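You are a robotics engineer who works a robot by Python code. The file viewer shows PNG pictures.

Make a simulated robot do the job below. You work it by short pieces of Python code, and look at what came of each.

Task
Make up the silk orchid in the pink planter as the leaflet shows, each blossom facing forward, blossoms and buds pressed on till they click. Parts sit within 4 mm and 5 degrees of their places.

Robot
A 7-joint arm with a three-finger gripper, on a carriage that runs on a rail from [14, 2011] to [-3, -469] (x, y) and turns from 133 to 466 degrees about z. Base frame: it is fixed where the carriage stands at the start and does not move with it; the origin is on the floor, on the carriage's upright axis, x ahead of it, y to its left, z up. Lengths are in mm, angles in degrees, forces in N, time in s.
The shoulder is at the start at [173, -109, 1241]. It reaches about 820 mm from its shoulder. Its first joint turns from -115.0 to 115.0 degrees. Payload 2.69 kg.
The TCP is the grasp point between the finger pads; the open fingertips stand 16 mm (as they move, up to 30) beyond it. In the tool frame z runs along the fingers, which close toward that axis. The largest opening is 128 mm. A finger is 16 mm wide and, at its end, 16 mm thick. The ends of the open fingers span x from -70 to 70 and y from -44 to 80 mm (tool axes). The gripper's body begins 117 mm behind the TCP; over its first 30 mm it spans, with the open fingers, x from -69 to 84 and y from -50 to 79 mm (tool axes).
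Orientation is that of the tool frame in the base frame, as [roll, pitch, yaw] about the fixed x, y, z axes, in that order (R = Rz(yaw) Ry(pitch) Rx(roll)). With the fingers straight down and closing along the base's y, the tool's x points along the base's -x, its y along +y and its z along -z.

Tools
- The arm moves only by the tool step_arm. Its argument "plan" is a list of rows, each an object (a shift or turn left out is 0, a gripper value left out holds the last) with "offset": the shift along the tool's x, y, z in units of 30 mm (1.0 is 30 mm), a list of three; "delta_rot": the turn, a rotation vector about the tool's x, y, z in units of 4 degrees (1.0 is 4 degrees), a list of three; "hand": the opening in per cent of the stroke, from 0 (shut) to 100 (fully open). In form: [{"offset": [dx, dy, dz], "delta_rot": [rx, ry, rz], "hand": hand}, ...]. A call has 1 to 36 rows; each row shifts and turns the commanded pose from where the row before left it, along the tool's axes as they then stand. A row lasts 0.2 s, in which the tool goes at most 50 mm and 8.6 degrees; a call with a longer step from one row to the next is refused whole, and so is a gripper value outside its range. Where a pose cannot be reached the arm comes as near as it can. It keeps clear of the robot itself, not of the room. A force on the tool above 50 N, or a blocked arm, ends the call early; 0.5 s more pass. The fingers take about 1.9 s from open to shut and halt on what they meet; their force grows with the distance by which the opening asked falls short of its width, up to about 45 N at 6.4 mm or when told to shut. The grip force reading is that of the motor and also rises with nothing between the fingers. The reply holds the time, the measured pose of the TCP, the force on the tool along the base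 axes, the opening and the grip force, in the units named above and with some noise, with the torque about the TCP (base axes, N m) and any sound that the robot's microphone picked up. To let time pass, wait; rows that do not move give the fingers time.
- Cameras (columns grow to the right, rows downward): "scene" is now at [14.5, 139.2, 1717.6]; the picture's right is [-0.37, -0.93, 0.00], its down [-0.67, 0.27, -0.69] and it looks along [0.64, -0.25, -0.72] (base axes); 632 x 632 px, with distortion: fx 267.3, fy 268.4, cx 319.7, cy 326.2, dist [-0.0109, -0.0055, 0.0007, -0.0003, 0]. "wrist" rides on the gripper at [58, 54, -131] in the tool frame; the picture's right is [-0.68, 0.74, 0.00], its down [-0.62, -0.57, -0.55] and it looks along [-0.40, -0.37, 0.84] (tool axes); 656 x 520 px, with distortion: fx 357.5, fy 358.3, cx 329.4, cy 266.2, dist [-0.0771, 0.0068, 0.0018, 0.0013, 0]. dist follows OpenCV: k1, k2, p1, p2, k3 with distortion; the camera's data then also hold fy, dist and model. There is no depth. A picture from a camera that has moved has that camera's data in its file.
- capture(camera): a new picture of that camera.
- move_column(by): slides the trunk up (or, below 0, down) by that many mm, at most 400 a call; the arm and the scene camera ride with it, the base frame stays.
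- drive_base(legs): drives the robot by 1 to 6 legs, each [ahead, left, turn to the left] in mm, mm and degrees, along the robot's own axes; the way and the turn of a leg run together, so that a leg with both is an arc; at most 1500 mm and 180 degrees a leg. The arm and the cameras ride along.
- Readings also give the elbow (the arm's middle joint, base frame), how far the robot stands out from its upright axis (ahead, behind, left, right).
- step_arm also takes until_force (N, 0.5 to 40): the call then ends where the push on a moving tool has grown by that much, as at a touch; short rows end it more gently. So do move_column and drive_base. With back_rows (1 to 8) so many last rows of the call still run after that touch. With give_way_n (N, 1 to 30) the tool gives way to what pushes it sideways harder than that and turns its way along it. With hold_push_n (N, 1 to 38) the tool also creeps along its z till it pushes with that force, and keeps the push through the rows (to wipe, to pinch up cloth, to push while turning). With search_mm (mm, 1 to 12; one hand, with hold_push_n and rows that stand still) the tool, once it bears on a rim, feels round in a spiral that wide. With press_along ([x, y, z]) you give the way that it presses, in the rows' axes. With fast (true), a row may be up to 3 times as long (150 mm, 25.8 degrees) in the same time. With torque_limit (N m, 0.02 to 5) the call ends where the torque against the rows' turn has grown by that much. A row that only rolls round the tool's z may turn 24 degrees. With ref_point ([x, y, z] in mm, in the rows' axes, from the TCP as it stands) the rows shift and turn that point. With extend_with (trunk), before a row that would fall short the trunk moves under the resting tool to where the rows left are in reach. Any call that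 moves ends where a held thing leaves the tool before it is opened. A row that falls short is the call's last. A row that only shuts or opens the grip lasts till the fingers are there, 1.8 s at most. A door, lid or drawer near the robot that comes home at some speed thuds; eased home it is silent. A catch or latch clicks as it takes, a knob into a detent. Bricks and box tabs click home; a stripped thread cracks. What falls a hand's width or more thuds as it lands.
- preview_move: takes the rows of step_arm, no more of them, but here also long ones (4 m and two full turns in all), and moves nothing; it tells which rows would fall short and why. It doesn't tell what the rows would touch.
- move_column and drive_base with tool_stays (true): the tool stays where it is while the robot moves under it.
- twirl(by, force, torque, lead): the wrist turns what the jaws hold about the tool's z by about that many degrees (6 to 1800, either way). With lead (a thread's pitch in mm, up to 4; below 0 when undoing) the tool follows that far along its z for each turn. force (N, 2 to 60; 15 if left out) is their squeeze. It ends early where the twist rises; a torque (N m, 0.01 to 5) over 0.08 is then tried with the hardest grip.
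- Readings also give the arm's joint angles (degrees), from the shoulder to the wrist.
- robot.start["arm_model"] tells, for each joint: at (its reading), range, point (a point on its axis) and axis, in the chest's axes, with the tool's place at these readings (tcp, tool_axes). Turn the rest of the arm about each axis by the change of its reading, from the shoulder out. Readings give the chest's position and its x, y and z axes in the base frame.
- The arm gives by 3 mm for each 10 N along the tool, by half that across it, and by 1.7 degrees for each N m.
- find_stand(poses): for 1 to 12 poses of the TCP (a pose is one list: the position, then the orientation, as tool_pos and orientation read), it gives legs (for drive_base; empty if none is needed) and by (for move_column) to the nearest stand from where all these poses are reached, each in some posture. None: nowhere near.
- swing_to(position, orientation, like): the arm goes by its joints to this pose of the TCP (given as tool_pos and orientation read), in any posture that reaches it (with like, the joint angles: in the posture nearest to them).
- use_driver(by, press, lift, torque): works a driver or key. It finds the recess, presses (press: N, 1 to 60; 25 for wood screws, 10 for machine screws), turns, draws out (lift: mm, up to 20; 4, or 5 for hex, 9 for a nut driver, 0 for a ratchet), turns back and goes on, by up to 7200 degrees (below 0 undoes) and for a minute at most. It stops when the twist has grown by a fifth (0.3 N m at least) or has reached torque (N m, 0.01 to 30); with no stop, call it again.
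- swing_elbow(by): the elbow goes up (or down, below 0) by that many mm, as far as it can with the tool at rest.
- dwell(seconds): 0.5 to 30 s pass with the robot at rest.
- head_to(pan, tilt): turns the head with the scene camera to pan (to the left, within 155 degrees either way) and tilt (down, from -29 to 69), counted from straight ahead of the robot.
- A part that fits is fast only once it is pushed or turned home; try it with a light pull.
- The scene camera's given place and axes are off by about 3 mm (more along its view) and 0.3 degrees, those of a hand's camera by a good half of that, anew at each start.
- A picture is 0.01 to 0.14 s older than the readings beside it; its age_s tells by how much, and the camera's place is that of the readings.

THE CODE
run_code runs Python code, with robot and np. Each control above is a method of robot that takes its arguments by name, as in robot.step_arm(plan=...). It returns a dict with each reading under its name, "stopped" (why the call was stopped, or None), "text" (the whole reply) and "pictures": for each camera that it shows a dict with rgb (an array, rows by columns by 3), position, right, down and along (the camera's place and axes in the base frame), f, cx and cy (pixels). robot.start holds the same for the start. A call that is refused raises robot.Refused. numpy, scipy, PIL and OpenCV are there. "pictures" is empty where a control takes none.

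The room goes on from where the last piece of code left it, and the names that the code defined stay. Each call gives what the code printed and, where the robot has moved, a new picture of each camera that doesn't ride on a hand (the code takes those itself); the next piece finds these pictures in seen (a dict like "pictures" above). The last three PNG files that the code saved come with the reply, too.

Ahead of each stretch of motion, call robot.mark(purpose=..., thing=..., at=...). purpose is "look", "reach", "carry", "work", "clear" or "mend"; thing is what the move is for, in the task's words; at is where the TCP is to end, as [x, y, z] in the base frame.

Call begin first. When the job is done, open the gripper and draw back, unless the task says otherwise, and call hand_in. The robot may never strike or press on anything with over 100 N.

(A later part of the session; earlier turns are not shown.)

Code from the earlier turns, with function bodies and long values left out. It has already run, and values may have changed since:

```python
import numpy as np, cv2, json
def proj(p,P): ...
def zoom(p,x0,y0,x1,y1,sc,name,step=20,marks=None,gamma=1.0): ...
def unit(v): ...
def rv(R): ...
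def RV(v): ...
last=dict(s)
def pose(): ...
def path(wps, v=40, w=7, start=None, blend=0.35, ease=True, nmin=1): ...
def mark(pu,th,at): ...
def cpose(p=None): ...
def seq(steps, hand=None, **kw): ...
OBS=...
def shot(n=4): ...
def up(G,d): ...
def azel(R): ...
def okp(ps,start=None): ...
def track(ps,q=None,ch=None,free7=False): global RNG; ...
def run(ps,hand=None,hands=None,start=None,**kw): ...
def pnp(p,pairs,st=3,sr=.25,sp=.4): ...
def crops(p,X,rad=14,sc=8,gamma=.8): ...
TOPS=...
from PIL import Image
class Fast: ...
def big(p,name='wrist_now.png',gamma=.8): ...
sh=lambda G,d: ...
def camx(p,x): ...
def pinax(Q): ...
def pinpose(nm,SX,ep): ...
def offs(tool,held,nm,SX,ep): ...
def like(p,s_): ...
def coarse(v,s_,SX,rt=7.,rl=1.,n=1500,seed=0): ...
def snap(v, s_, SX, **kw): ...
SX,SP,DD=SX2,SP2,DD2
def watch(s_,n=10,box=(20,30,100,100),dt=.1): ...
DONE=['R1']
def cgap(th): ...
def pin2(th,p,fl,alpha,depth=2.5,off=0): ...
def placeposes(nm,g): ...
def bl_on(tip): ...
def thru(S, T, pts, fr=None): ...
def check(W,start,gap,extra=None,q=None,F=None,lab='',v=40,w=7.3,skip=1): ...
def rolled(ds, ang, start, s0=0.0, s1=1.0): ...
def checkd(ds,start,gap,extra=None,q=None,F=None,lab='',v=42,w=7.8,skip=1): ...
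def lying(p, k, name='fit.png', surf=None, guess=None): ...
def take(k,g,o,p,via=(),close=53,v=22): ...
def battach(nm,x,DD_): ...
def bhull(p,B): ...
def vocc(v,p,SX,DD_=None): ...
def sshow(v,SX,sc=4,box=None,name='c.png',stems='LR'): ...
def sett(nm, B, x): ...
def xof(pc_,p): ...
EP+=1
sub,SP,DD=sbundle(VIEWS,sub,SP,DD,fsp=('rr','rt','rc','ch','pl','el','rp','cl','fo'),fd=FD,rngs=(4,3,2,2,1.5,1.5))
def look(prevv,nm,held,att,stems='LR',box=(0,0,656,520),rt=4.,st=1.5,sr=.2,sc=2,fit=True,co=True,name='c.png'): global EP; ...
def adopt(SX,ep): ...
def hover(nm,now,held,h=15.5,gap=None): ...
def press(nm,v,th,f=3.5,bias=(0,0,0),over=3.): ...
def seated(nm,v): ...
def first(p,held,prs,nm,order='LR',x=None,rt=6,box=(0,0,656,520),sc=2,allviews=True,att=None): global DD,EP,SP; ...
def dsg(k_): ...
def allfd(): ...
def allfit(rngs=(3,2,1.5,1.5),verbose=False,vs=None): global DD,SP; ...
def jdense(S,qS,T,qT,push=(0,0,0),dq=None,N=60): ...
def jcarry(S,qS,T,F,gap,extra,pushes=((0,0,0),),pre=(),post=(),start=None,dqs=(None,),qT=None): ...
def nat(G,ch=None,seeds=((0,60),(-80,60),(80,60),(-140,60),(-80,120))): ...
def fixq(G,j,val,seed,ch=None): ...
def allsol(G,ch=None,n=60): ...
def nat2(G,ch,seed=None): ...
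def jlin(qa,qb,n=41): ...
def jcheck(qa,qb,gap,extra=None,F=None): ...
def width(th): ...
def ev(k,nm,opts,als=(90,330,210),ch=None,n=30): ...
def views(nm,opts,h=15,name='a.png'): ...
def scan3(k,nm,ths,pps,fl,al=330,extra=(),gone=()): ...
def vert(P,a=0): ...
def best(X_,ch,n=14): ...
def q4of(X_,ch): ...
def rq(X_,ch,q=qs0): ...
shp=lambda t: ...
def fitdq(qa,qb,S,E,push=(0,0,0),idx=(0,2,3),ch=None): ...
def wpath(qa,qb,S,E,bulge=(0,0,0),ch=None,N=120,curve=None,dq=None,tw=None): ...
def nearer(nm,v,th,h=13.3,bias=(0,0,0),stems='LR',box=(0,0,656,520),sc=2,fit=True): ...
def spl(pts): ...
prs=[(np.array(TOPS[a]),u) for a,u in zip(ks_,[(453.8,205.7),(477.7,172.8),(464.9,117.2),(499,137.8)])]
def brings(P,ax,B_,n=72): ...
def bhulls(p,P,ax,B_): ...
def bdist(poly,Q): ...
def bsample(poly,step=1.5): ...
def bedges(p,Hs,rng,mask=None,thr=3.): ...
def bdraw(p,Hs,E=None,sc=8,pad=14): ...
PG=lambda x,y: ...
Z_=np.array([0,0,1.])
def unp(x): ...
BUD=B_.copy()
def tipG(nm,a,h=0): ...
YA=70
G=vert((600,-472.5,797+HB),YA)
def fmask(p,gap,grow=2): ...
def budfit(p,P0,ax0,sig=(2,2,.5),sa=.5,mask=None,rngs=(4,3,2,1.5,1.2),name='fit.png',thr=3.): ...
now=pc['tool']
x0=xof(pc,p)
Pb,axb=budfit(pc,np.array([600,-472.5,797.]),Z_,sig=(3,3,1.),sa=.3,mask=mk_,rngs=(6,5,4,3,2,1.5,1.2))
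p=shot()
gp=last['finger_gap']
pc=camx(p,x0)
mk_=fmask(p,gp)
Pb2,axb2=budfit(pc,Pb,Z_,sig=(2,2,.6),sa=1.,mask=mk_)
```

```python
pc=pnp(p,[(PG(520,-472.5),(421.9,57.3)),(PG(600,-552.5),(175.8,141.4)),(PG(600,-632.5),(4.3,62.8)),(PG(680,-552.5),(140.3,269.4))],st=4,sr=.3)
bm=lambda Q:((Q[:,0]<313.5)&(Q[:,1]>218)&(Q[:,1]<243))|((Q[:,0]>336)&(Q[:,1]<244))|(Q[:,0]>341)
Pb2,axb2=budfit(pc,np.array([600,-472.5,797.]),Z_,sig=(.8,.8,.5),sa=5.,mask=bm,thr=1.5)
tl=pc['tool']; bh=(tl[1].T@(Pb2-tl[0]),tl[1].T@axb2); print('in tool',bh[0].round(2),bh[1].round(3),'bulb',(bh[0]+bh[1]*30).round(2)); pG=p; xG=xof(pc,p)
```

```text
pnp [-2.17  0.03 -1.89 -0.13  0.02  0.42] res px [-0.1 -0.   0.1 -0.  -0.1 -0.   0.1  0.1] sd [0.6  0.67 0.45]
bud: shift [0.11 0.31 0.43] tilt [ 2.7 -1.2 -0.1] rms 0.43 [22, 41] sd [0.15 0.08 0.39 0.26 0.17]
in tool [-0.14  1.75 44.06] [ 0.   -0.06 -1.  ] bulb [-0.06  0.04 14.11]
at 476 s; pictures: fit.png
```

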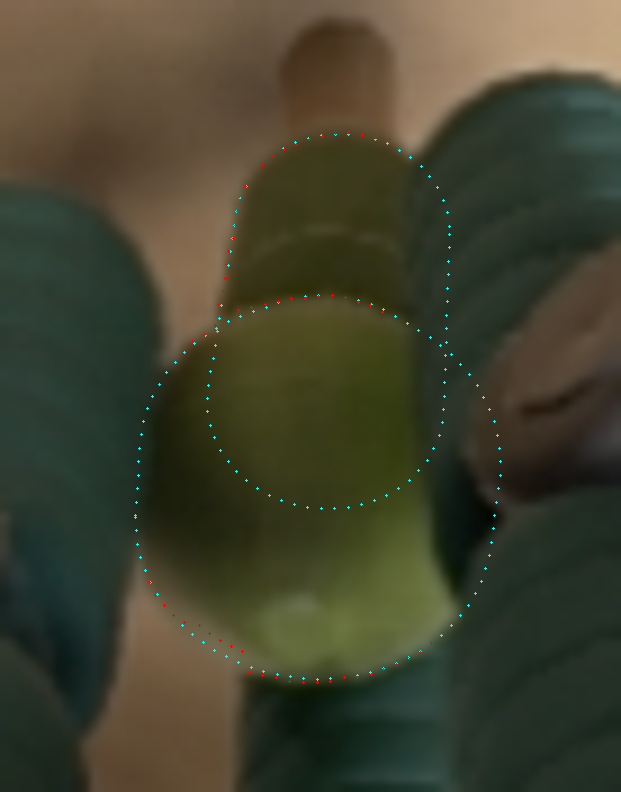

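```python
def budG(nm,bh,a,h=0):
    c,z=pinpose(nm,SX,EP); R0_=vert((0,0,0),a)[1]; u=R0_@bh[1]; cr=np.cross(u,z); R=RV(np.degrees(np.arcsin(np.linalg.norm(cr)))*unit(cr))@R0_; return c+z*h-R@bh[0],R
def bsph(bh): return np.array([np.r_[bh[0]+bh[1]*t,r_] for t,r_ in[(5,6.5),(10,6.5),(16,6.5),(30,9.5)]])
OBS.pop('bud1'); Fa=Fast(list(OBS)); now=pc['tool']; ex=bsph(bh); H=budG('Lt',bh,YA); P_=sh(H,(-14,-12,27)); print(H[0].round(1),azel(H[1]),Fa.why([H,up(H,16)],18,n=2))
U0=up(now,16); U1=sh(now,(-3,-3,110))
W2=[U1]+thru(U1,P_,[(580,-470,1130),(565,-390,1225),(570,-260,1230)])+[P_]; ps,q1=check(W2,U0,18,extra=ex,skip=1); print(okp([U0]+ps,start=now)); print(track(ps)[::2,:7].round())
```

```text
[ 606.1 -170.4 1184.7] (np.float64(146.9), np.float64(85.5)) [(9.4, 'stemL', 'tip90', 0), (415.1, 'table', 'tip90', 0)]
 17 rows; clear [(14.8, 'pegs', 'held', 0), (19.5, 'stemL', 'held', 76), (77.0, 'table', 'tip90', 0)] of 78 
   q end [ -2. -35.  44.  48. -37. 104. -64.   0.] err 0.0 |q5|,|q7| max [37. 73.] q6 34.0 104.0 arm [(46.8, 'R5', 'j6', 0), (64.6, 'stemR', 'j6', 0)]
(True, 'every row is in reach')
[[ 40. -51.  71.  79.  -9.  34. -67.]
 [ 42. -53.  59.  85. -11.  41. -68.]
 [ 42. -54.  47.  89. -14.  50. -70.]
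 [ 41. -54.  37.  89. -18.  62. -72.]
 [ 36. -53.  30.  85. -23.  75. -72.]
 [ 29. -51.  26.  79. -28.  87. -71.]
 [ 19. -49.  29.  71. -31.  93. -66.]
 [  8. -44.  36.  60. -34.  99. -63.]
 [ -2. -35.  44.  48. -37. 104. -64.]]
at 476 s; pictures: scene
```

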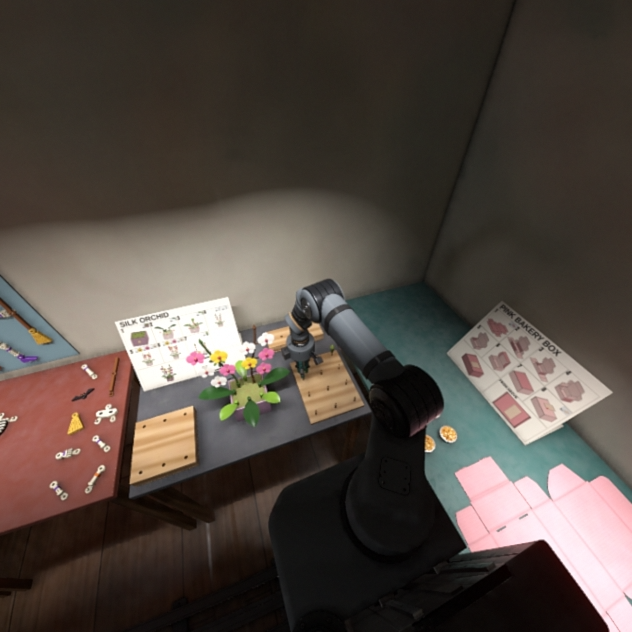

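```python
mark('carry','bud',H[0]); r=seq([(0,0,5)]*3,until_force=7)
if not r['stopped']:
    c_=cpose(); st_=(c_[0]+(now[0]-pG['tool'][0]),now[1]); ps,q1=check(W2,st_,18,extra=ex,skip=1); r=run(ps,start=st_)
    pH=shot(); big(pH); print({a:proj(pH,np.array(TOPS[a])[None]).round(1).tolist() for a in TOPS}); zoom(pH,290,150,370,265,9,'b.png',gamma=.7)
```

```text
t 476.6 pos [602.8, -475.5, 858.1] ori [-179.7, 0.1, -110.3] F [-0.1, -0.2, 0.4] T [0.0, -0.01, -0.03] gap 18.4 gf 21.1 
 q [39.3, -49.8, 74.6, 76.6, -8.6, 33.0, -66.2] chest [-3.0, -466.3, 1283.2]  
  >> joints allow a turn about the tool's z of: [240.0, -100.0]
 17 rows; clear [(15.0, 'pegs', 'held', 0), (19.5, 'stemL', 'held', 76), (77.1, 'table', 'tip90', 0)] of 78 
   q end [ -2. -35.  44.  48. -37. 104. -64.   0.] err 0.0 |q5|,|q7| max [37. 73.] q6 34.0 104.0 arm [(47.1, 'R5', 'j6', 0), (65.1, 'stemR', 'j6', 0)]
t 480.5 pos [595.9, -183.7, 1212.7] ori [-175.4, -0.7, -110.8] F [0.6, -0.2, -0.6] T [-0.01, 0.01, 0.0] gap 18.4 gf 21.4 
 q [-2.8, -33.9, 44.5, 47.6, -37.1, 104.4, -63.8] chest [-3.4, -466.5, 1283.3]  
  >> joints allow a turn about the tool's z of: [260.0, -100.0]
 cam-err [ 2.64 -0.27  0.61] [ 0.19 -0.19 -0.9 ]
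{'B': [284.0, 98.4], 'L': [334.7, 81.5], 'FL': [351.3, 43.4], 'F': [317.3, 21.3], 'R': [263.6, 42.0], 'FR': [280.2, 2.4]}
at 480 s; pictures: scene, wrist_now.png, b.png
```

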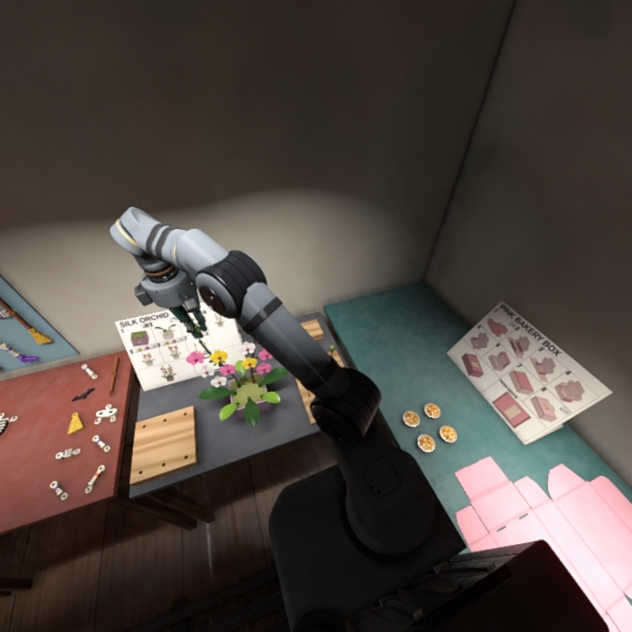

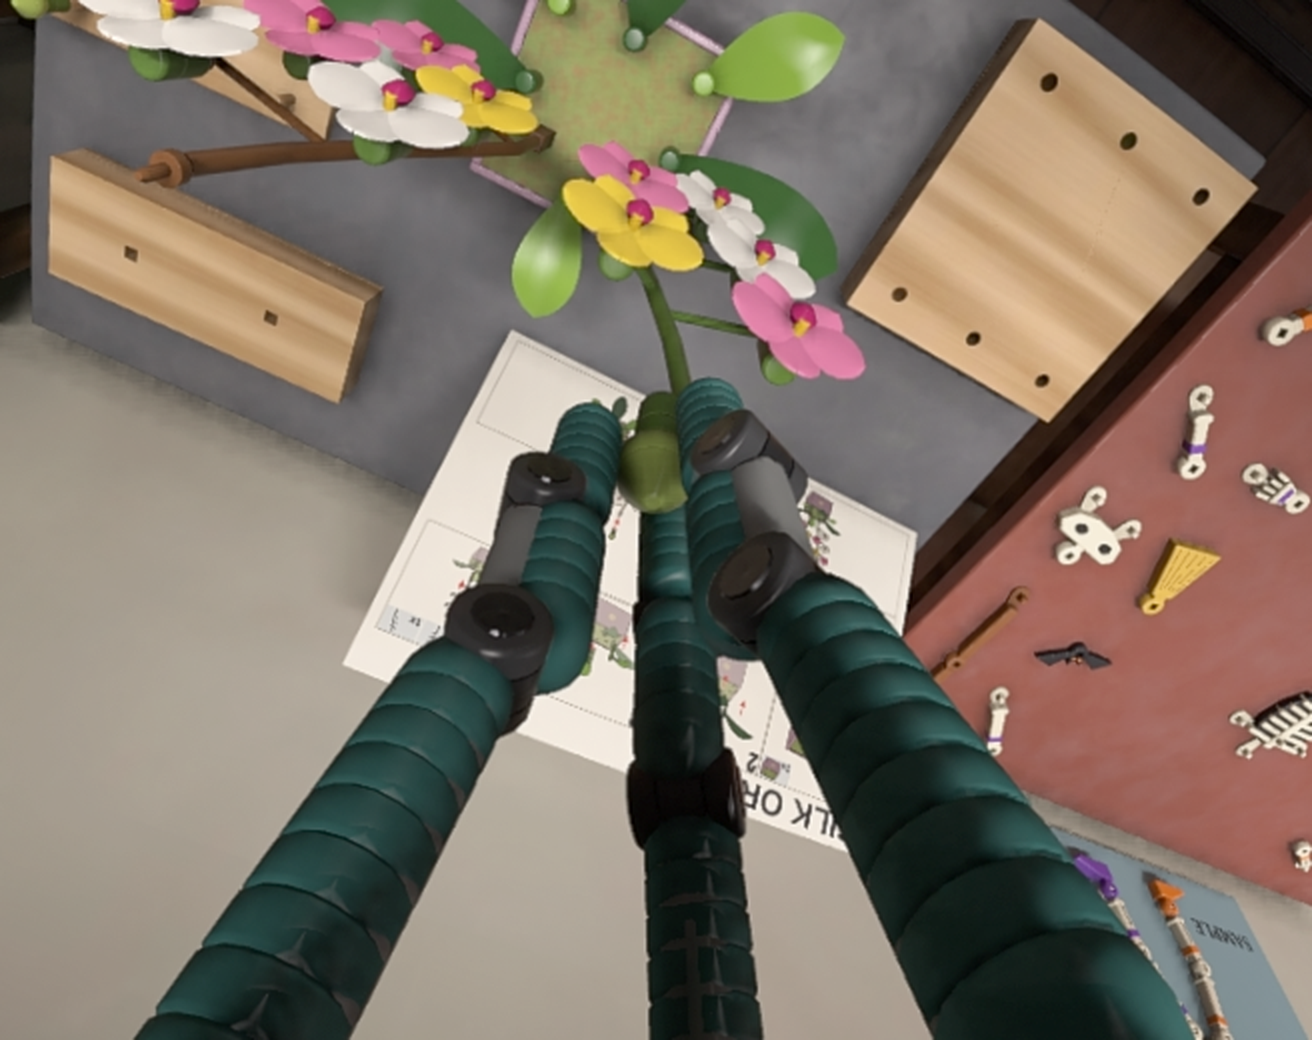

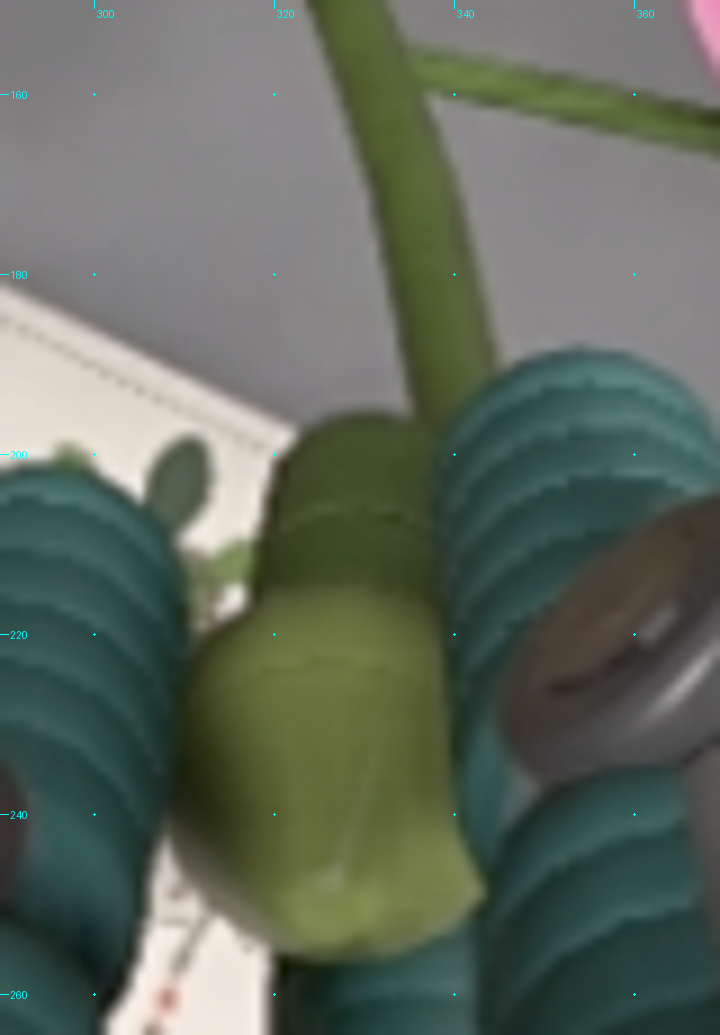

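```python
import inspect
print(TOPS); print(prs if 'prs' in globals() else None)
big(pH).save('a.png') if hasattr(big(pH),'save') else None
crops(pH,[(334.5,79),(351.5,41.5),(317,19),(263,40)]).save('b.png')
print(proj(pH,np.array(list(TOPS.values()))) if isinstance(TOPS,dict) else proj(pH,np.array(TOPS)))
```

```text
{'B': (630, -252.7, 874.0), 'L': (584.6, -205.7, 873.7), 'FL': (539.8, -207.4, 874.5), 'F': (537.3, -251.6, 873.7), 'R': (583.4, -298.5, 873.7), 'FR': (538.7, -296.2, 874.5)}
[(array([ 539.8, -207.4,  874.5]), (453.8, 205.7)), (array([ 537.3, -251.6,  873.7]), (477.7, 172.8)), (array([ 583.4, -298.5,  873.7]), (464.9, 117.2)), (array([ 538.7, -296.2,  874.5]), (499, 137.8))]
[[334.5, 79.0], [351.5, 41.5], [317.0, 19.0], [263.0, 40.0]]
[[284.03  98.38]
 [334.69  81.49]
 [351.3   43.37]
 [317.33  21.27]
 [263.56  42.  ]
 [280.19   2.4 ]]
at 480 s; pictures: wrist_now.png, b.png
```

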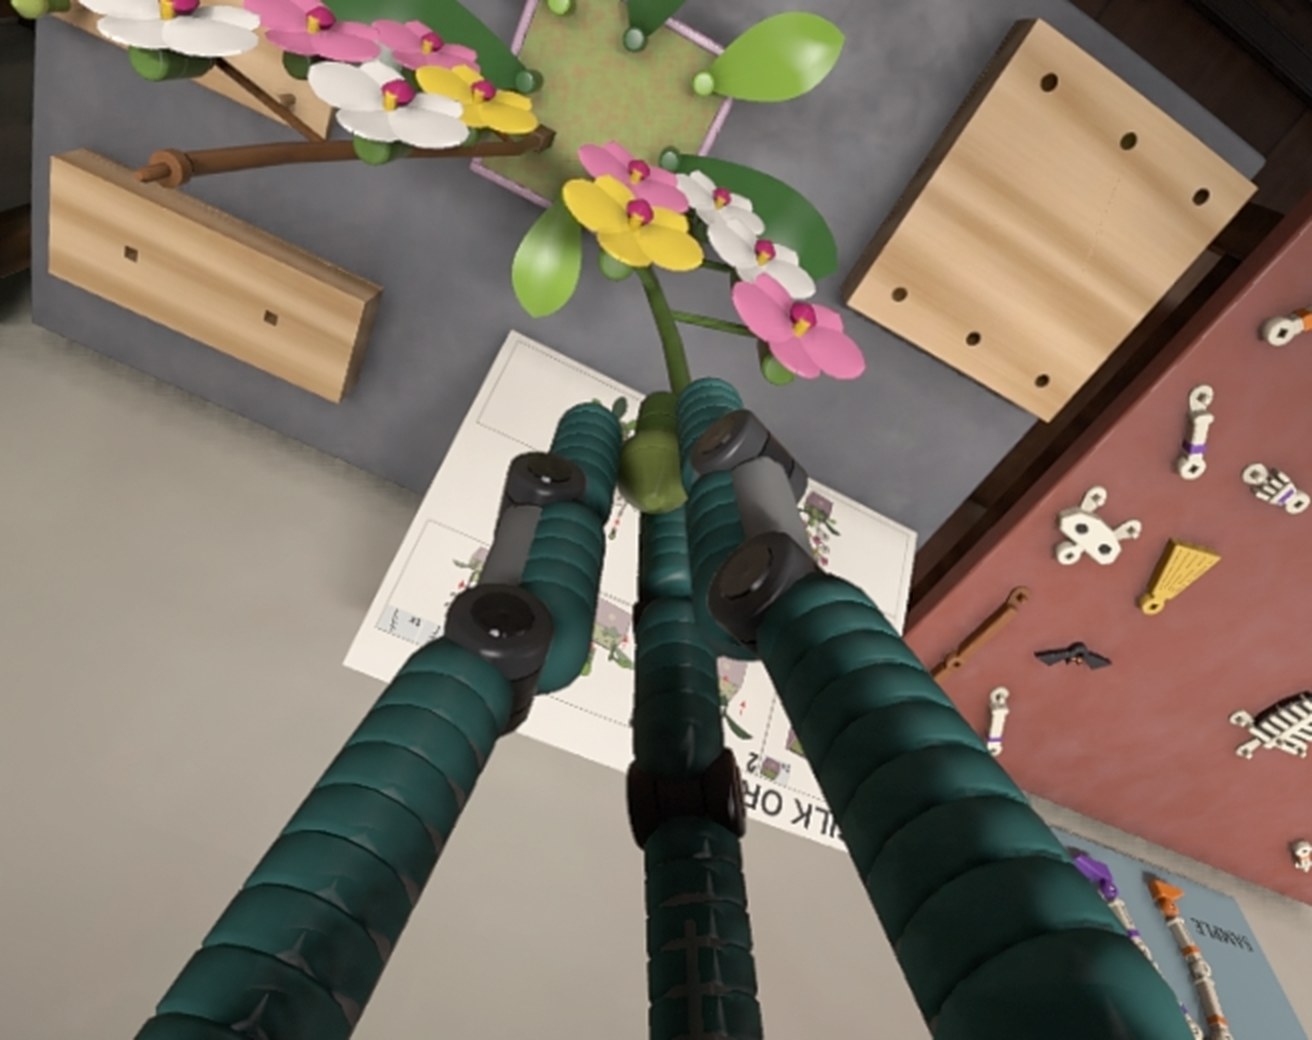

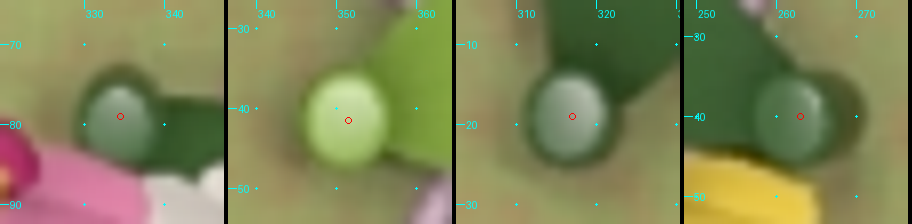

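```python
T_=lambda k:np.array(TOPS[k],float)
prs=[(T_('L'),(334.5,79.8)),(T_('FL'),(351.3,41.3)),(T_('F'),(316.8,19.4)),(T_('R'),(262.2,40.3))]
vH=first(pH,None,prs,'Lt',box=(0,0,480,280),sc=3)
c_,z_=pinpose('Lt',SX,EP); t=vH['tool']; m=t[0]+t[1]@bh[0]-c_; print(c_,z_,m,t[1]@bh[1], t[0]-cpose()[0])
```

```text
pnp [ 1.16  0.07 -3.15  0.14 -0.08 -0.15] res px [-0.1  0.1 -0.2  0.1 -0.  -0.2  0.4  0. ] sd [2.95 2.92 2.79]
coarse L [-0.4 -0.8 -2.7  0.2 -0.2] score 0.45
coarse R [ 0.4 -3.2 -2.2  0.1 -0.2] score 0.50
cam [ 4.57  0.36 -2.59  0.12  0.37 -0.12] {'pts': [-0.3, 0.3, -0.4, 0.2, -0.2, -0.1, 0.2, 0.1], 'L': (0.16, 146), 'R': (0.3, 224), 'R1': (0.12, 89), 'R2': (0.15, 127), 'L1': (0.11, 86), 'L2': (0.16, 92), 'R3': (0.28, 87), 'L3': (0.11, 108), 'L4': (0.14, 170), 'R4': (0.16, 177), 'R5': (0.21, 118), 'L5': (0.12, 177)}
stem (41, 'L') [ 0.29 -0.12  0.24 -0.89 -0.76 -0.49]
stem (41, 'R') [ 0.44 -0.1  -0.16  0.97 -0.26  0.28]
all: cam [ 4.36  0.58 -2.48  0.09  0.35 -0.12] {'pts': [-0.3, 0.3, -0.4, 0.2, -0.2, -0.1, 0.2, 0.1], 'L': (0.16, 146), 'R': (0.26, 222), 'R1': (0.11, 89), 'R2': (0.15, 127), 'L1': (0.1, 87), 'L2': (0.14, 92), 'R3': (0.23, 88), 'L3': (0.12, 108), 'L4': (0.12, 170), 'R4': (0.17, 177), 'R5': (0.18, 119), 'L5': (0.11, 176)} [[0.33, -0.11, 0.29, -0.92, -0.77, -0.42], [0.35, -0.1, -0.22, 0.97, -0.26, 0.37]] fo -0.47
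{'L1': [0.1, 0.3, 0.5], 'L2': [-0.1, 0.2, 0.4], 'L3': [0.6, -0.0, -0.1], 'L4': [-0.3, 0.1, 0.5], 'L5': [1.1, -0.2, -0.1], 'Lt': [0.3, -0.2, 0.5], 'R1': [0.1, 0.2, 0.6], 'R2': [-0.1, 0.3, 0.3], 'R3': [0.3, -0.2, -0.1], 'R4': [-0.2, 0.1, 0.4], 'R5': [0.7, -0.0, -0.1], 'Rt': [0.5, -0.2, 0.6], 'Rb1': [-0.4, 0.7, 0.5], 'Rr1': [-0.1, -0.4, -0.2], 'Rb2': [0.1, 0.3, 0.2], 'Rr2': [-0.2, -0.1, -0.2], 'Lb1': [-0.6, 0.9, 0.5], 'Lr1': [-0.3, 0.3, 0.2], 'Lb2': [-0.1, 0.3, 0.2], 'Lr2': [-0.0, 0.8, 0.4], 'Rb3': [-0.2, 1.0, 0.8], 'Rr3': [0.1, 0.0, -0.1], 'Lb3': [-0.8, 1.1, 0.6], 'Lr3': [-0.2, 0.4, 0.1], 'Lb4': [-0.1, 0.3, 0.2], 'Lr4': [-0.1, 0.1, 0.4], 'Rb4': [0.0, 0.3, 0.3], 'Rr4': [-0.2, 0.1, -0.1], 'Rb5': [-0.1, 0.6, 0.4], 'Rr5': [-0.2, -0.5, -0.2], 'Lb5': [-0.7, 1.0, 0.0], 'Lr5': [-0.1, 0.6, -0.3]}
[ 607.36 -173.24 1140.97] [-0.01  0.02  1.  ] [-7.87 -9.75 24.39] [-0.01  0.02  1.  ] [ 3.64  0.63 -2.91]
at 480 s; pictures: c.png
```

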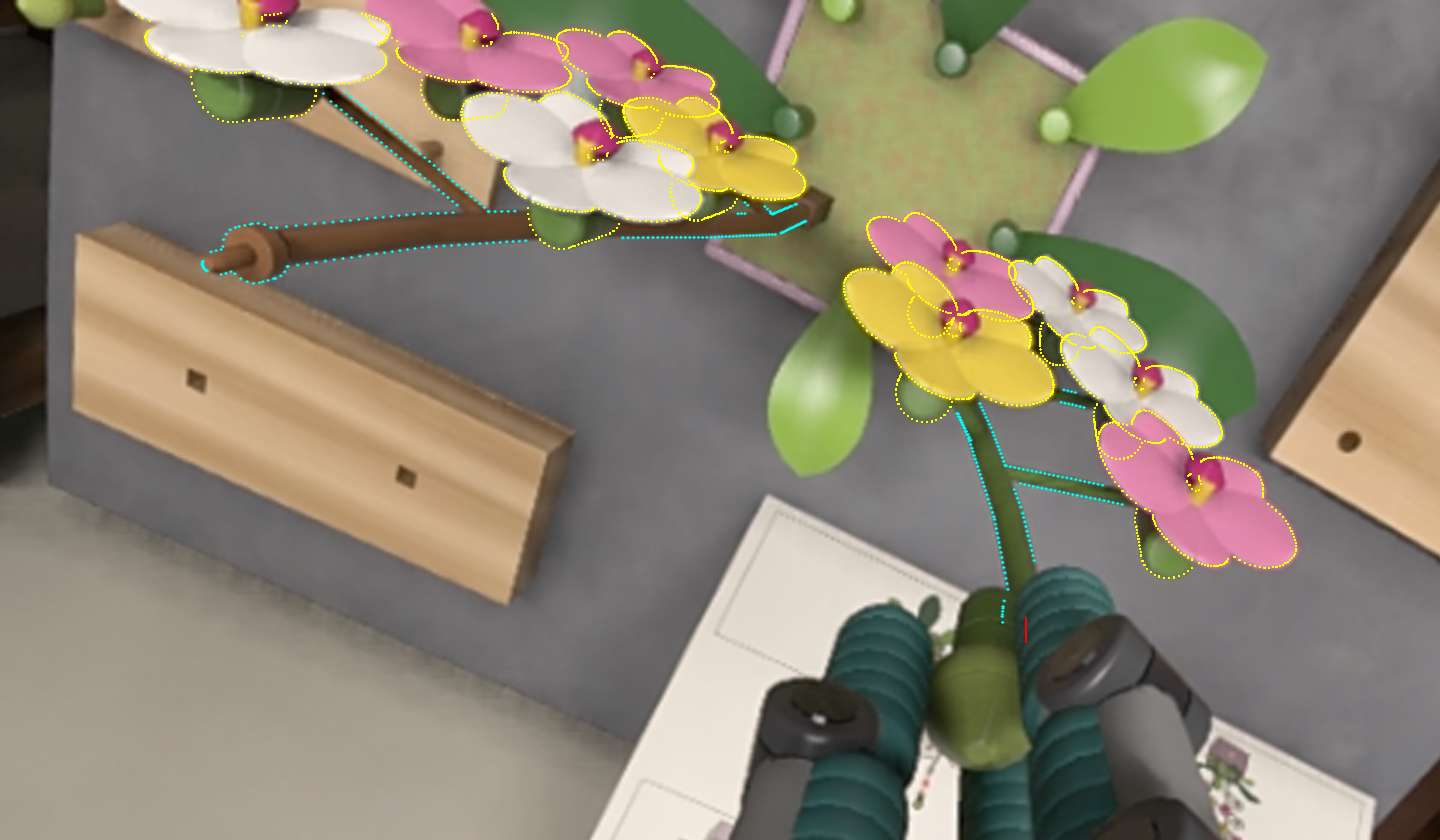

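```python
adopt(SX,EP)
t=pH['tool']; P_,ax_=budfit(pH,t[0]+t[1]@bh[0],t[1]@bh[1],sig=(1,1,.5),sa=1,mask=bm,thr=1.5)
print(t[1].T@(P_-t[0]),t[1].T@ax_,bh)
T=budG('Lt',bh,YA,15.5); print(T[0]-vH['tool'][0], rv(T[1]@vH['tool'][1].T))
```

```text
bud: shift [ 0.06  0.03 -0.38] tilt [0.8 0.  0. ] rms 0.41 [22, 42] sd [0.19 0.08 0.4  0.28 0.16]
[-0.2   1.73 44.44] [-0.   -0.07 -1.  ] (array([-0.14,  1.75, 44.06]), array([ 0.  , -0.06, -1.  ]))
[ 7.5   9.99 -8.9 ] [-0.02 -0.19  1.01]
at 480 s; pictures: fit.png
```

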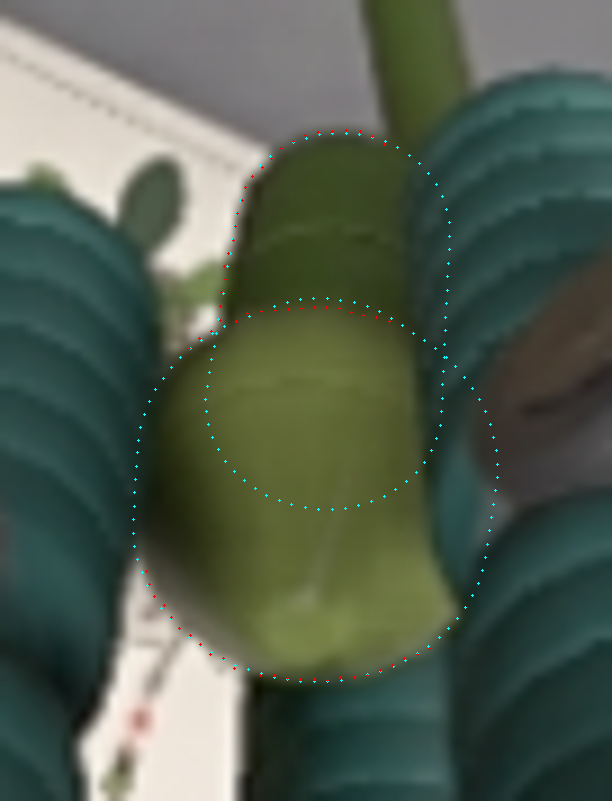

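```python
T=budG('Lt',bh,YA,15.5); mark('carry','bud',T[0])
r=run(path([T],start=vH['tool'],v=6,w=3),start=vH['tool'])
v1=look(vH,'Lt',None,DONE,box=(0,0,480,280),sc=3)
def bm_(v,nm):
    c_,z_=pinpose(nm,SX,EP); t=v['tool']; m=t[0]+t[1]@bh[0]-c_; v['m']=m; h=m@z_
    print('m',m.round(2),'side',(m-z_*h).round(2),'h %.2f'%h,'axis diff',np.degrees(t[1]@bh[1]-z_).round(2)); return m
bm_(v1,'Lt')
```

```text
t 481.6 pos [603.9, -171.4, 1203.1] ori [-175.2, -0.9, -109.6] F [-0.9, 0.5, -0.3] T [0.01, 0.03, 0.01] gap 18.4 gf 20.5 
 q [-5.4, -31.2, 47.0, 44.5, -37.6, 104.8, -65.5] chest [-3.1, -466.3, 1283.3]  
  >> joints allow a turn about the tool's z of: [260.0, -100.0]
 cam-err [-3.69  0.72  4.56] [-0.28 -0.42  0.48]
coarse L [-0.   1.9 -1.8 -0.1  0.2] score 0.41
cam [ 0.23 -0.27 -1.08 -0.03  0.01 -0.  ] {'L': (0.16, 187), 'R': (0.2, 242), 'R1': (0.3, 43), 'R2': (0.15, 131), 'L1': (0.08, 80), 'L2': (0.14, 88), 'R3': (0.61, 12), 'L3': (0.14, 96), 'L4': (0.15, 171), 'R4': (0.16, 177), 'R5': (0.3, 24), 'L5': (0.11, 175)}
stem (42, 'L') [-0.02  0.21  0.18 -0.99 -0.78 -0.4 ]
stem (42, 'R') [-0.02 -0.16 -0.    0.76 -0.27  0.36]
m [ 0.41  0.37 16.22] side [0.62 0.09 0.01] h 16.22 axis diff [-0.06  0.14 -0.  ]
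at 482 s; pictures: scene, c.png
```

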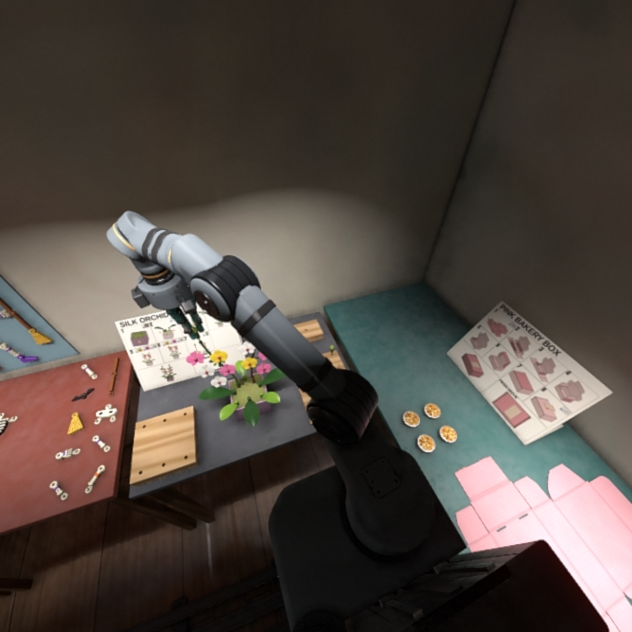

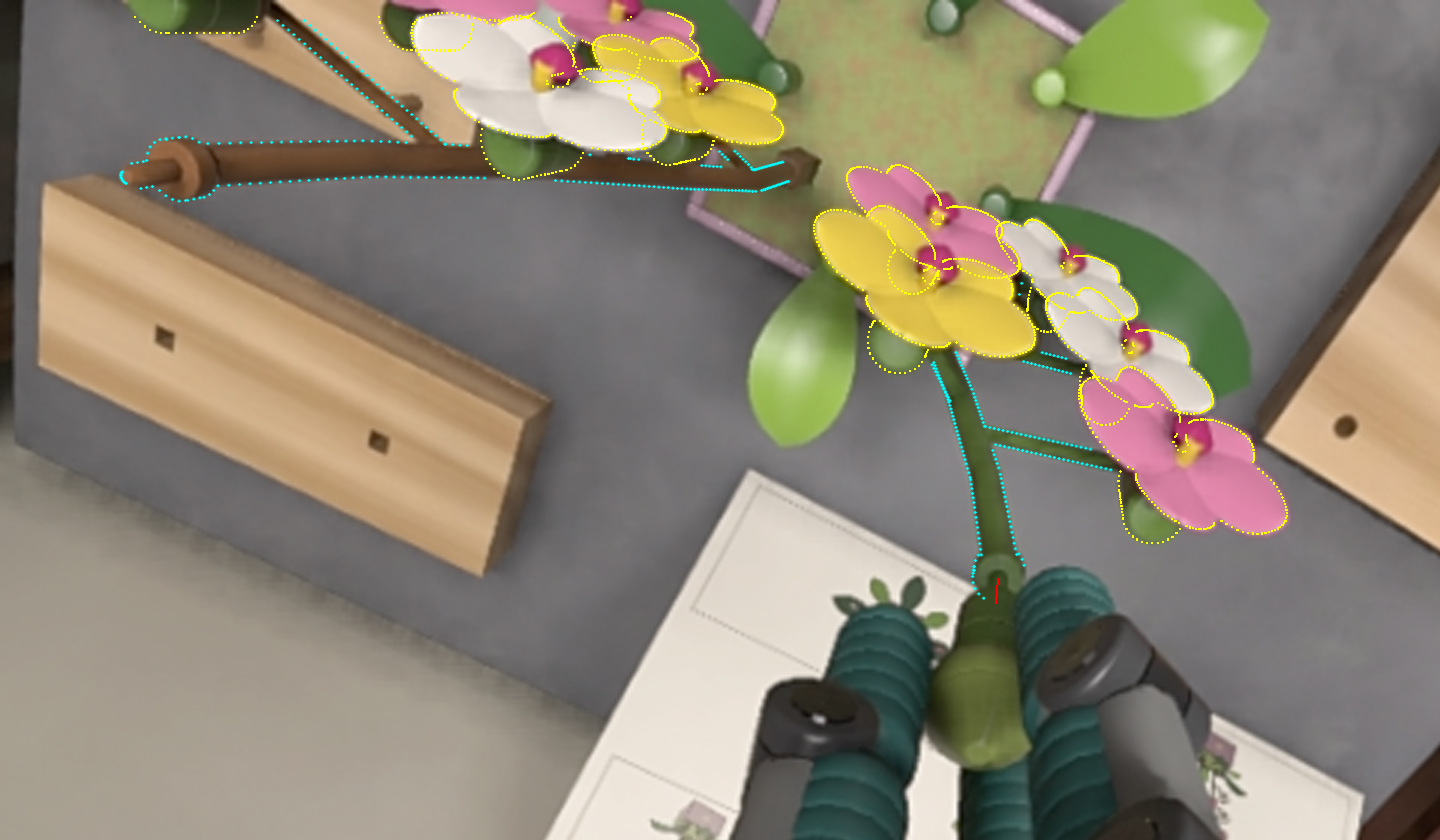

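```python
p=camx(v1['p'],v1['x']); c_,z_=pinpose('Lt',SX,EP); t=v1['tool']; mo=t[0]+t[1]@bh[0]
th=np.linspace(0,2*np.pi,24,endpoint=False); e1=unit(np.cross(z_,[0,1,0])); e2=np.cross(z_,e1)
ring=lambda c,r:c+r*(np.cos(th)[:,None]*e1+np.sin(th)[:,None]*e2)
print(SP,BUD)
mk=list(proj(p,ring(c_,SP['rc'])))+list(proj(p,np.array([c_,c_+z_*11.5,mo])))
a=zoom(p,305,165,365,225,12,None,step=10,gamma=.7); b=zoom(p,305,165,365,225,12,None,step=10,gamma=.7,marks=mk)
im=Image.new('RGB',(a.width*2+4,a.height)); im.paste(a,(0,0)); im.paste(b,(a.width+4,0)); im.save('z.png')
```

```text
{'rr': 3.433248467158731, 'rt': 1.8276397616999185, 'rc': 4.861969565783498, 'ch': 4.768261990367794, 'pl': 11.008708625399196, 'el': 12.409330646454531, 'rp': 1.9148102378801741, 'cl': 1.5940931720765583, 'r0': 0.95, 'tf': 0.0, 'to': 0.0, 'fo': -0.4718145422390989} [ 6.32 21.62  6.59 27.82  9.37 34.42  8.93 43.06  2.5 ]
at 482 s; pictures: z.png
```

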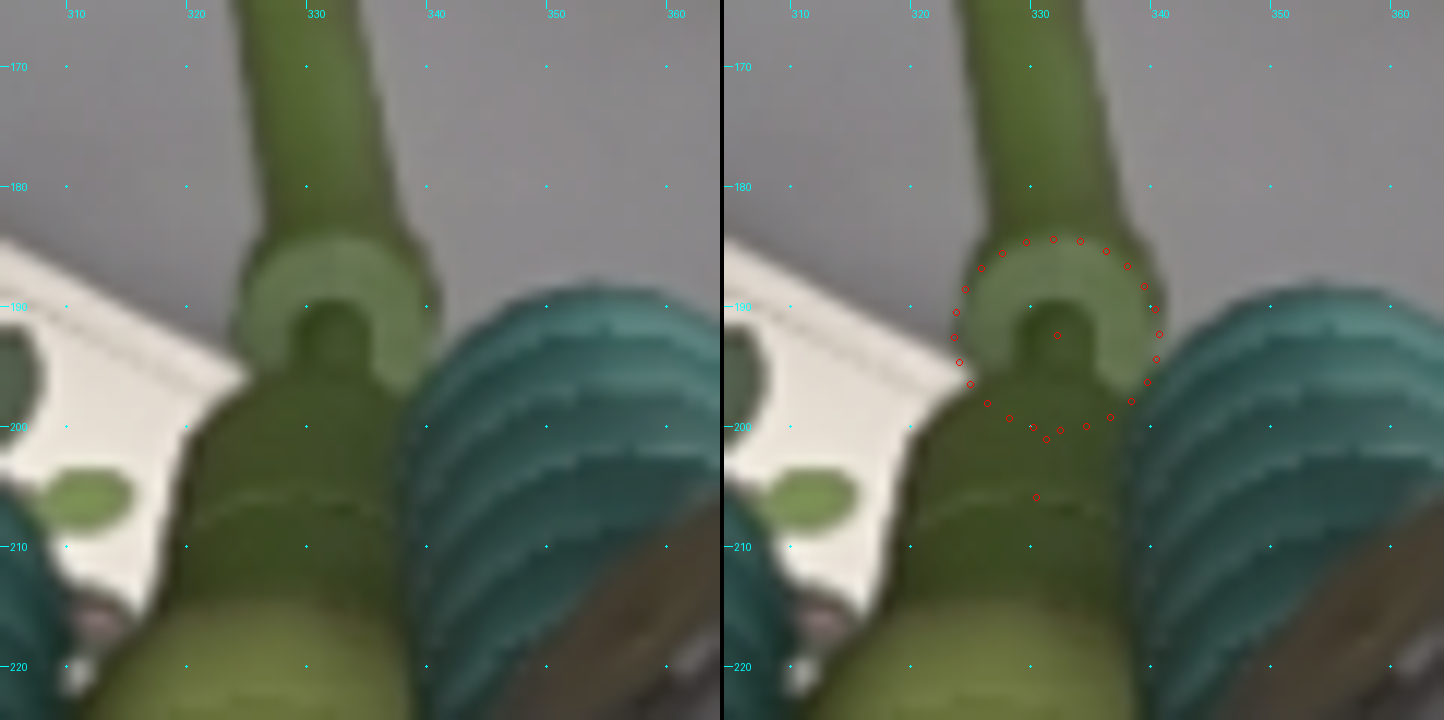

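```python
r=press('Lt',v1,'bud',over=4)
print(r['text'])
v2=look(v1,'Lt',None,DONE,box=(200,100,440,280),sc=5); bm_(v2,'Lt')
```

```text
t 483.4 pos [604.7, -173.7, 1197.3] ori [-175.7, -0.8, -109.6] F [-0.4, -0.4, 1.2] T [0.0, -0.01, -0.03] gap 18.4 gf 21.6 
 q [-4.7, -31.4, 47.6, 45.0, -36.6, 103.7, -65.3] chest [-3.4, -466.3, 1283.2] STOP stopped in row 7: the force on the tool changed by as much as was asked; the commanded pose now lies on the row's line, as far along as the tool got
  >> joints allow a turn about the tool's z of: [250.0, -100.0]
  >> stopped in row 7: the force on the tool changed by as much as was asked; the commanded pose now lies on the row's line, as far along as the tool got
time_s: 483.4
tool_pos: [604.7, -173.7, 1197.3]
orientation: [-175.7, -0.8, -109.6]
force: [-0.4, -0.4, 1.2]
ft_torque: [0.0, -0.01, -0.03]
finger_gap: 18.4
gripper_force: 21.6
joint angles: [-4.7, -31.4, 47.6, 45.0, -36.6, 103.7, -65.3]
elbow: [397.3, -304.3, 1452.0]
joints allow a turn about the tool's z of: [250.0, -100.0]
trunk travel left (down, up): [-901.0, 89.0]
robot x, y, heading: [-6.9, -462.2, 1.3]
stands out: [670.0, 218.0, 2690.0, 218.0]
chest position: [-3.4, -466.3, 1283.2]
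chest axes: [[0.9998, 0.0216, 0.0003], [-0.0216, 0.9998, 0.0], [-0.0003, 0.0, 1.0]]
head pan, tilt: [-21.6, 46.4]
stopped in row 7: the force on the tool changed by as much as was asked; the commanded pose now lies on the row's line, as far along as the tool got
coarse L [ 1.1 -0.4 -1.9  0.1 -0.1] score 0.43
cam [-0.52  0.52  0.78  0.06  0.08  0.01] {'L': (0.15, 181), 'R': (0.23, 245), 'R1': (0.21, 39), 'R2': (0.15, 129), 'L1': (0.12, 72), 'L2': (0.17, 86), 'R3': (0.66, 11), 'L3': (0.13, 98), 'L4': (0.16, 172), 'R4': (0.14, 169), 'R5': (0.26, 24), 'L5': (0.12, 175)}
stem (43, 'L') [ 0.07  0.14  0.04 -0.9  -0.79 -0.45]
stem (43, 'R') [ 0.01 -0.23 -0.17  0.84 -0.32  0.31]
m [ 1.67 -1.49  9.85] side [ 1.8  -1.64  0.05] h 9.80 axis diff [ 0.38 -0.14  0.01]
at 483 s; pictures: scene, c.png
```

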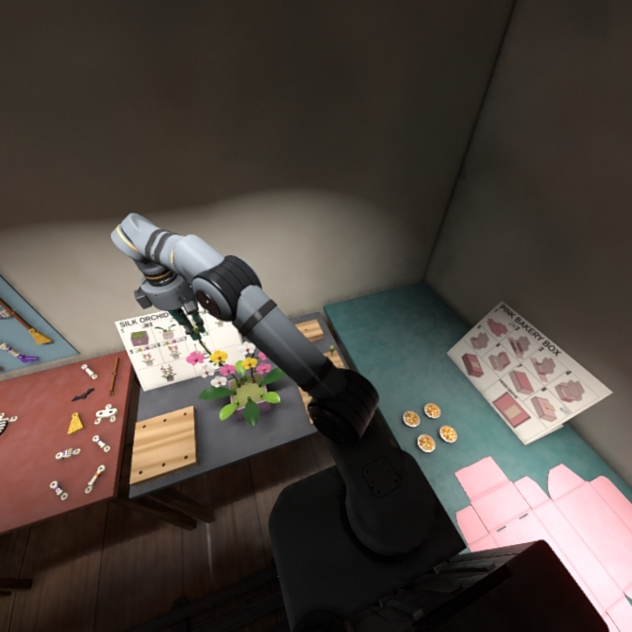

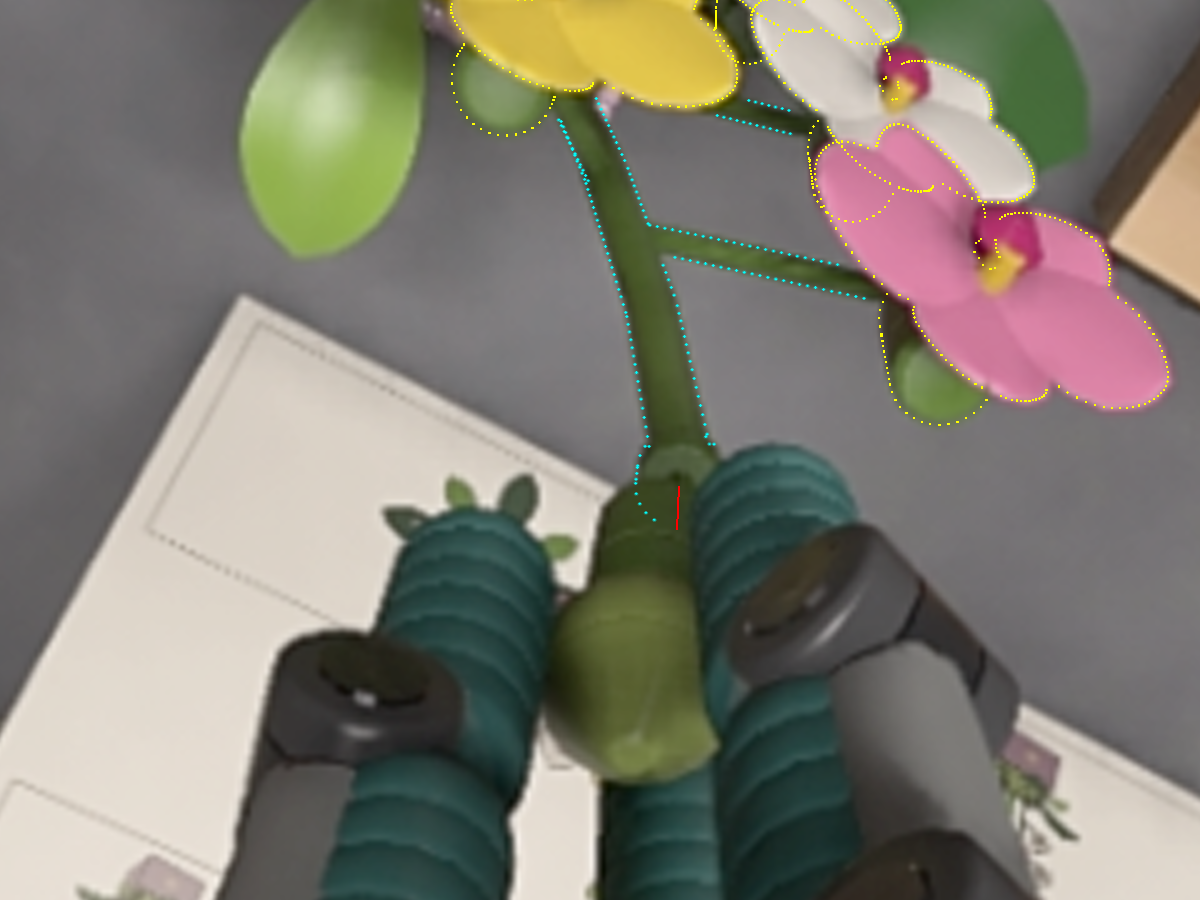

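```python
p=camx(v2['p'],v2['x']); t=v2['tool']
P_,ax_=budfit(p,t[0]+t[1]@bh[0],t[1]@bh[1],sig=(1,1,.5),sa=1,mask=bm,thr=1.5)
print(t[1].T@(P_-t[0]),t[1].T@ax_)
c_,z_=pinpose('Lt',SX,EP); mo=t[0]+t[1]@bh[0]
mk=list(proj(p,ring(c_,SP['rc'])))+list(proj(p,np.array([c_,c_+z_*11.5,mo])))
a=zoom(p,305,165,365,225,12,None,step=10,gamma=.7); b=zoom(p,305,165,365,225,12,None,step=10,gamma=.7,marks=mk)
im=Image.new('RGB',(a.width*2+4,a.height)); im.paste(a,(0,0)); im.paste(b,(a.width+4,0)); im.save('z.png')
print(cpose(), pose())
```

```text
bud: shift [-0.16  0.05 -0.29] tilt [ 1.1 -0.2 -0. ] rms 0.46 [20, 42] sd [0.18 0.08 0.36 0.3  0.17]
[-0.14  1.93 44.33] [-0.   -0.08 -1.  ]
(array([ 604.53, -174.72, 1197.98]), array([[-0.34, -0.94,  0.07],
       [-0.94,  0.33, -0.04],
       [ 0.01, -0.08, -1.  ]])) (array([ 604.7, -173.7, 1197.3]), array([[-0.34, -0.94,  0.07],
       [-0.94,  0.33, -0.04],
       [ 0.01, -0.07, -1.  ]]))
at 483 s; pictures: fit.png, z.png
```

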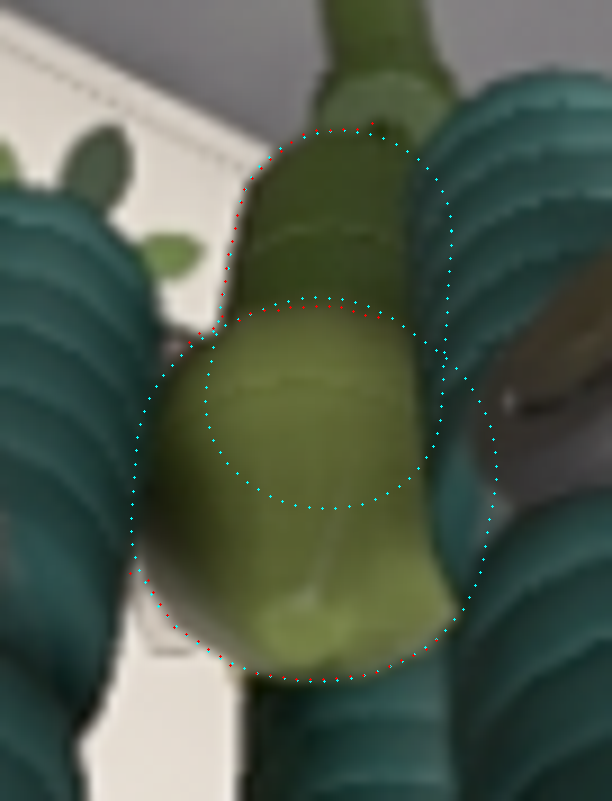

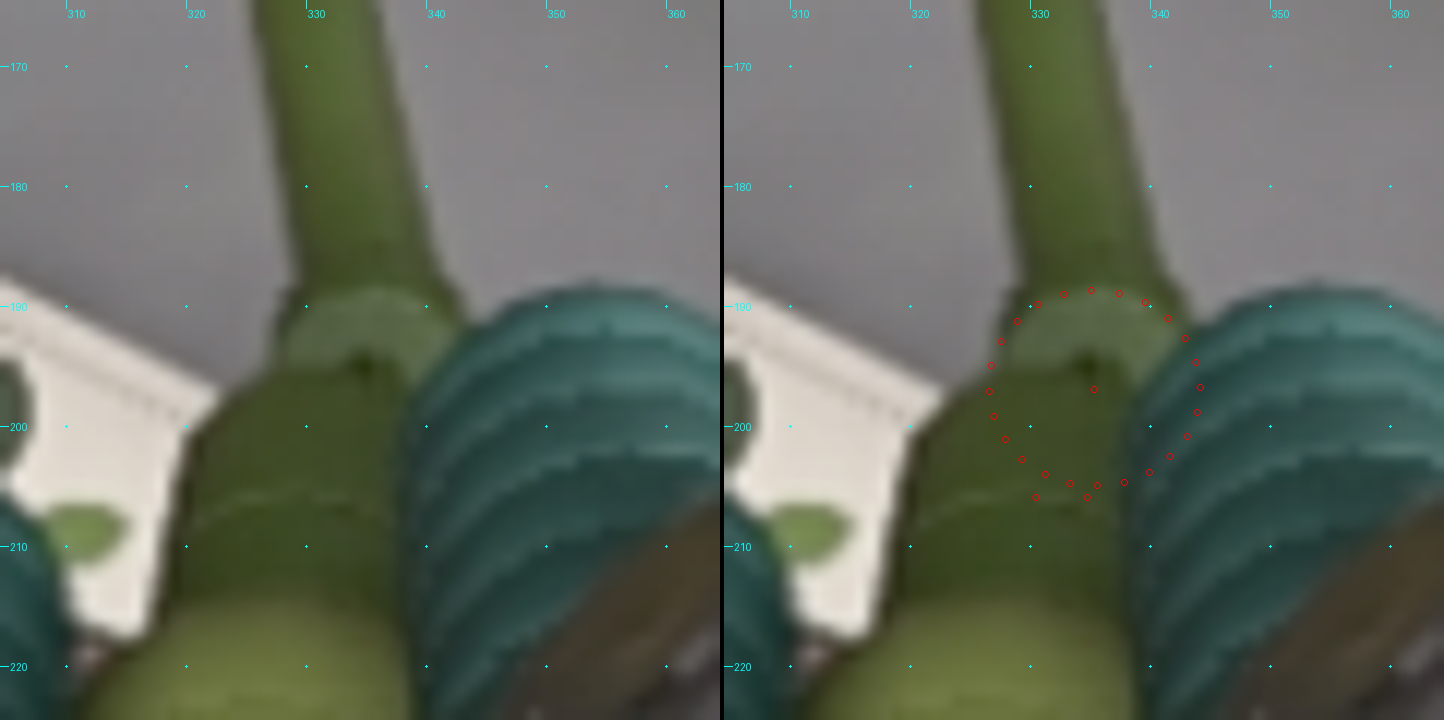

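```python
p=camx(v2['p'],v2['x']); print(p['right'])
d=np.array([-1.3,1.9,0]); mark('mend','bud',v2['tool'][0]+d+z_*1)
r=seq([z_*2.5+d*.3,z_*1.5+d*.7,-z_*1.5,-z_*1.0])
v3=look(v2,'Lt',None,DONE,box=(200,100,440,280),sc=5); bm_(v3,'Lt')
p=camx(v3['p'],v3['x']); t=v3['tool']; c_,z_=pinpose('Lt',SX,EP); mo=t[0]+t[1]@bh[0]
print(proj(p,np.array([c_,c_+z_*11.5,mo])))
```

```text
[-0.47  0.88 -0.06]
t 484.5 pos [605.0, -171.6, 1198.1] ori [-175.7, -0.9, -109.6] F [0.3, -0.4, -0.5] T [-0.02, -0.01, 0.02] gap 18.4 gf 20.9 
 q [-5.3, -31.1, 47.6, 44.7, -36.8, 104.1, -65.3] chest [-3.1, -466.3, 1283.3]  
  >> joints allow a turn about the tool's z of: [250.0, -100.0]
coarse L [-1.   1.5 -1.7 -0.2  0.1] score 0.41
cam [ 0.56 -0.21  0.37 -0.04 -0.07  0.01] {'L': (0.15, 188), 'R': (0.24, 249), 'R1': (0.31, 38), 'R2': (0.15, 131), 'L1': (0.1, 77), 'L2': (0.15, 87), 'R3': (0.76, 10), 'L3': (0.12, 97), 'L4': (0.14, 171), 'R4': (0.14, 168), 'R5': (0.35, 24), 'L5': (0.11, 176)}
stem (44, 'L') [-0.03  0.24  0.03 -0.97 -0.8  -0.42]
stem (44, 'R') [-0.06 -0.21 -0.09  0.76 -0.37  0.34]
m [ 0.73  1.15 10.63] side [ 0.88  0.97 -0.  ] h 10.64 axis diff [ 0.39 -0.1   0.01]
[[330.49 195.58]
 [329.66 204.51]
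 [330.57 205.95]]
at 485 s; pictures: scene, c.png
```

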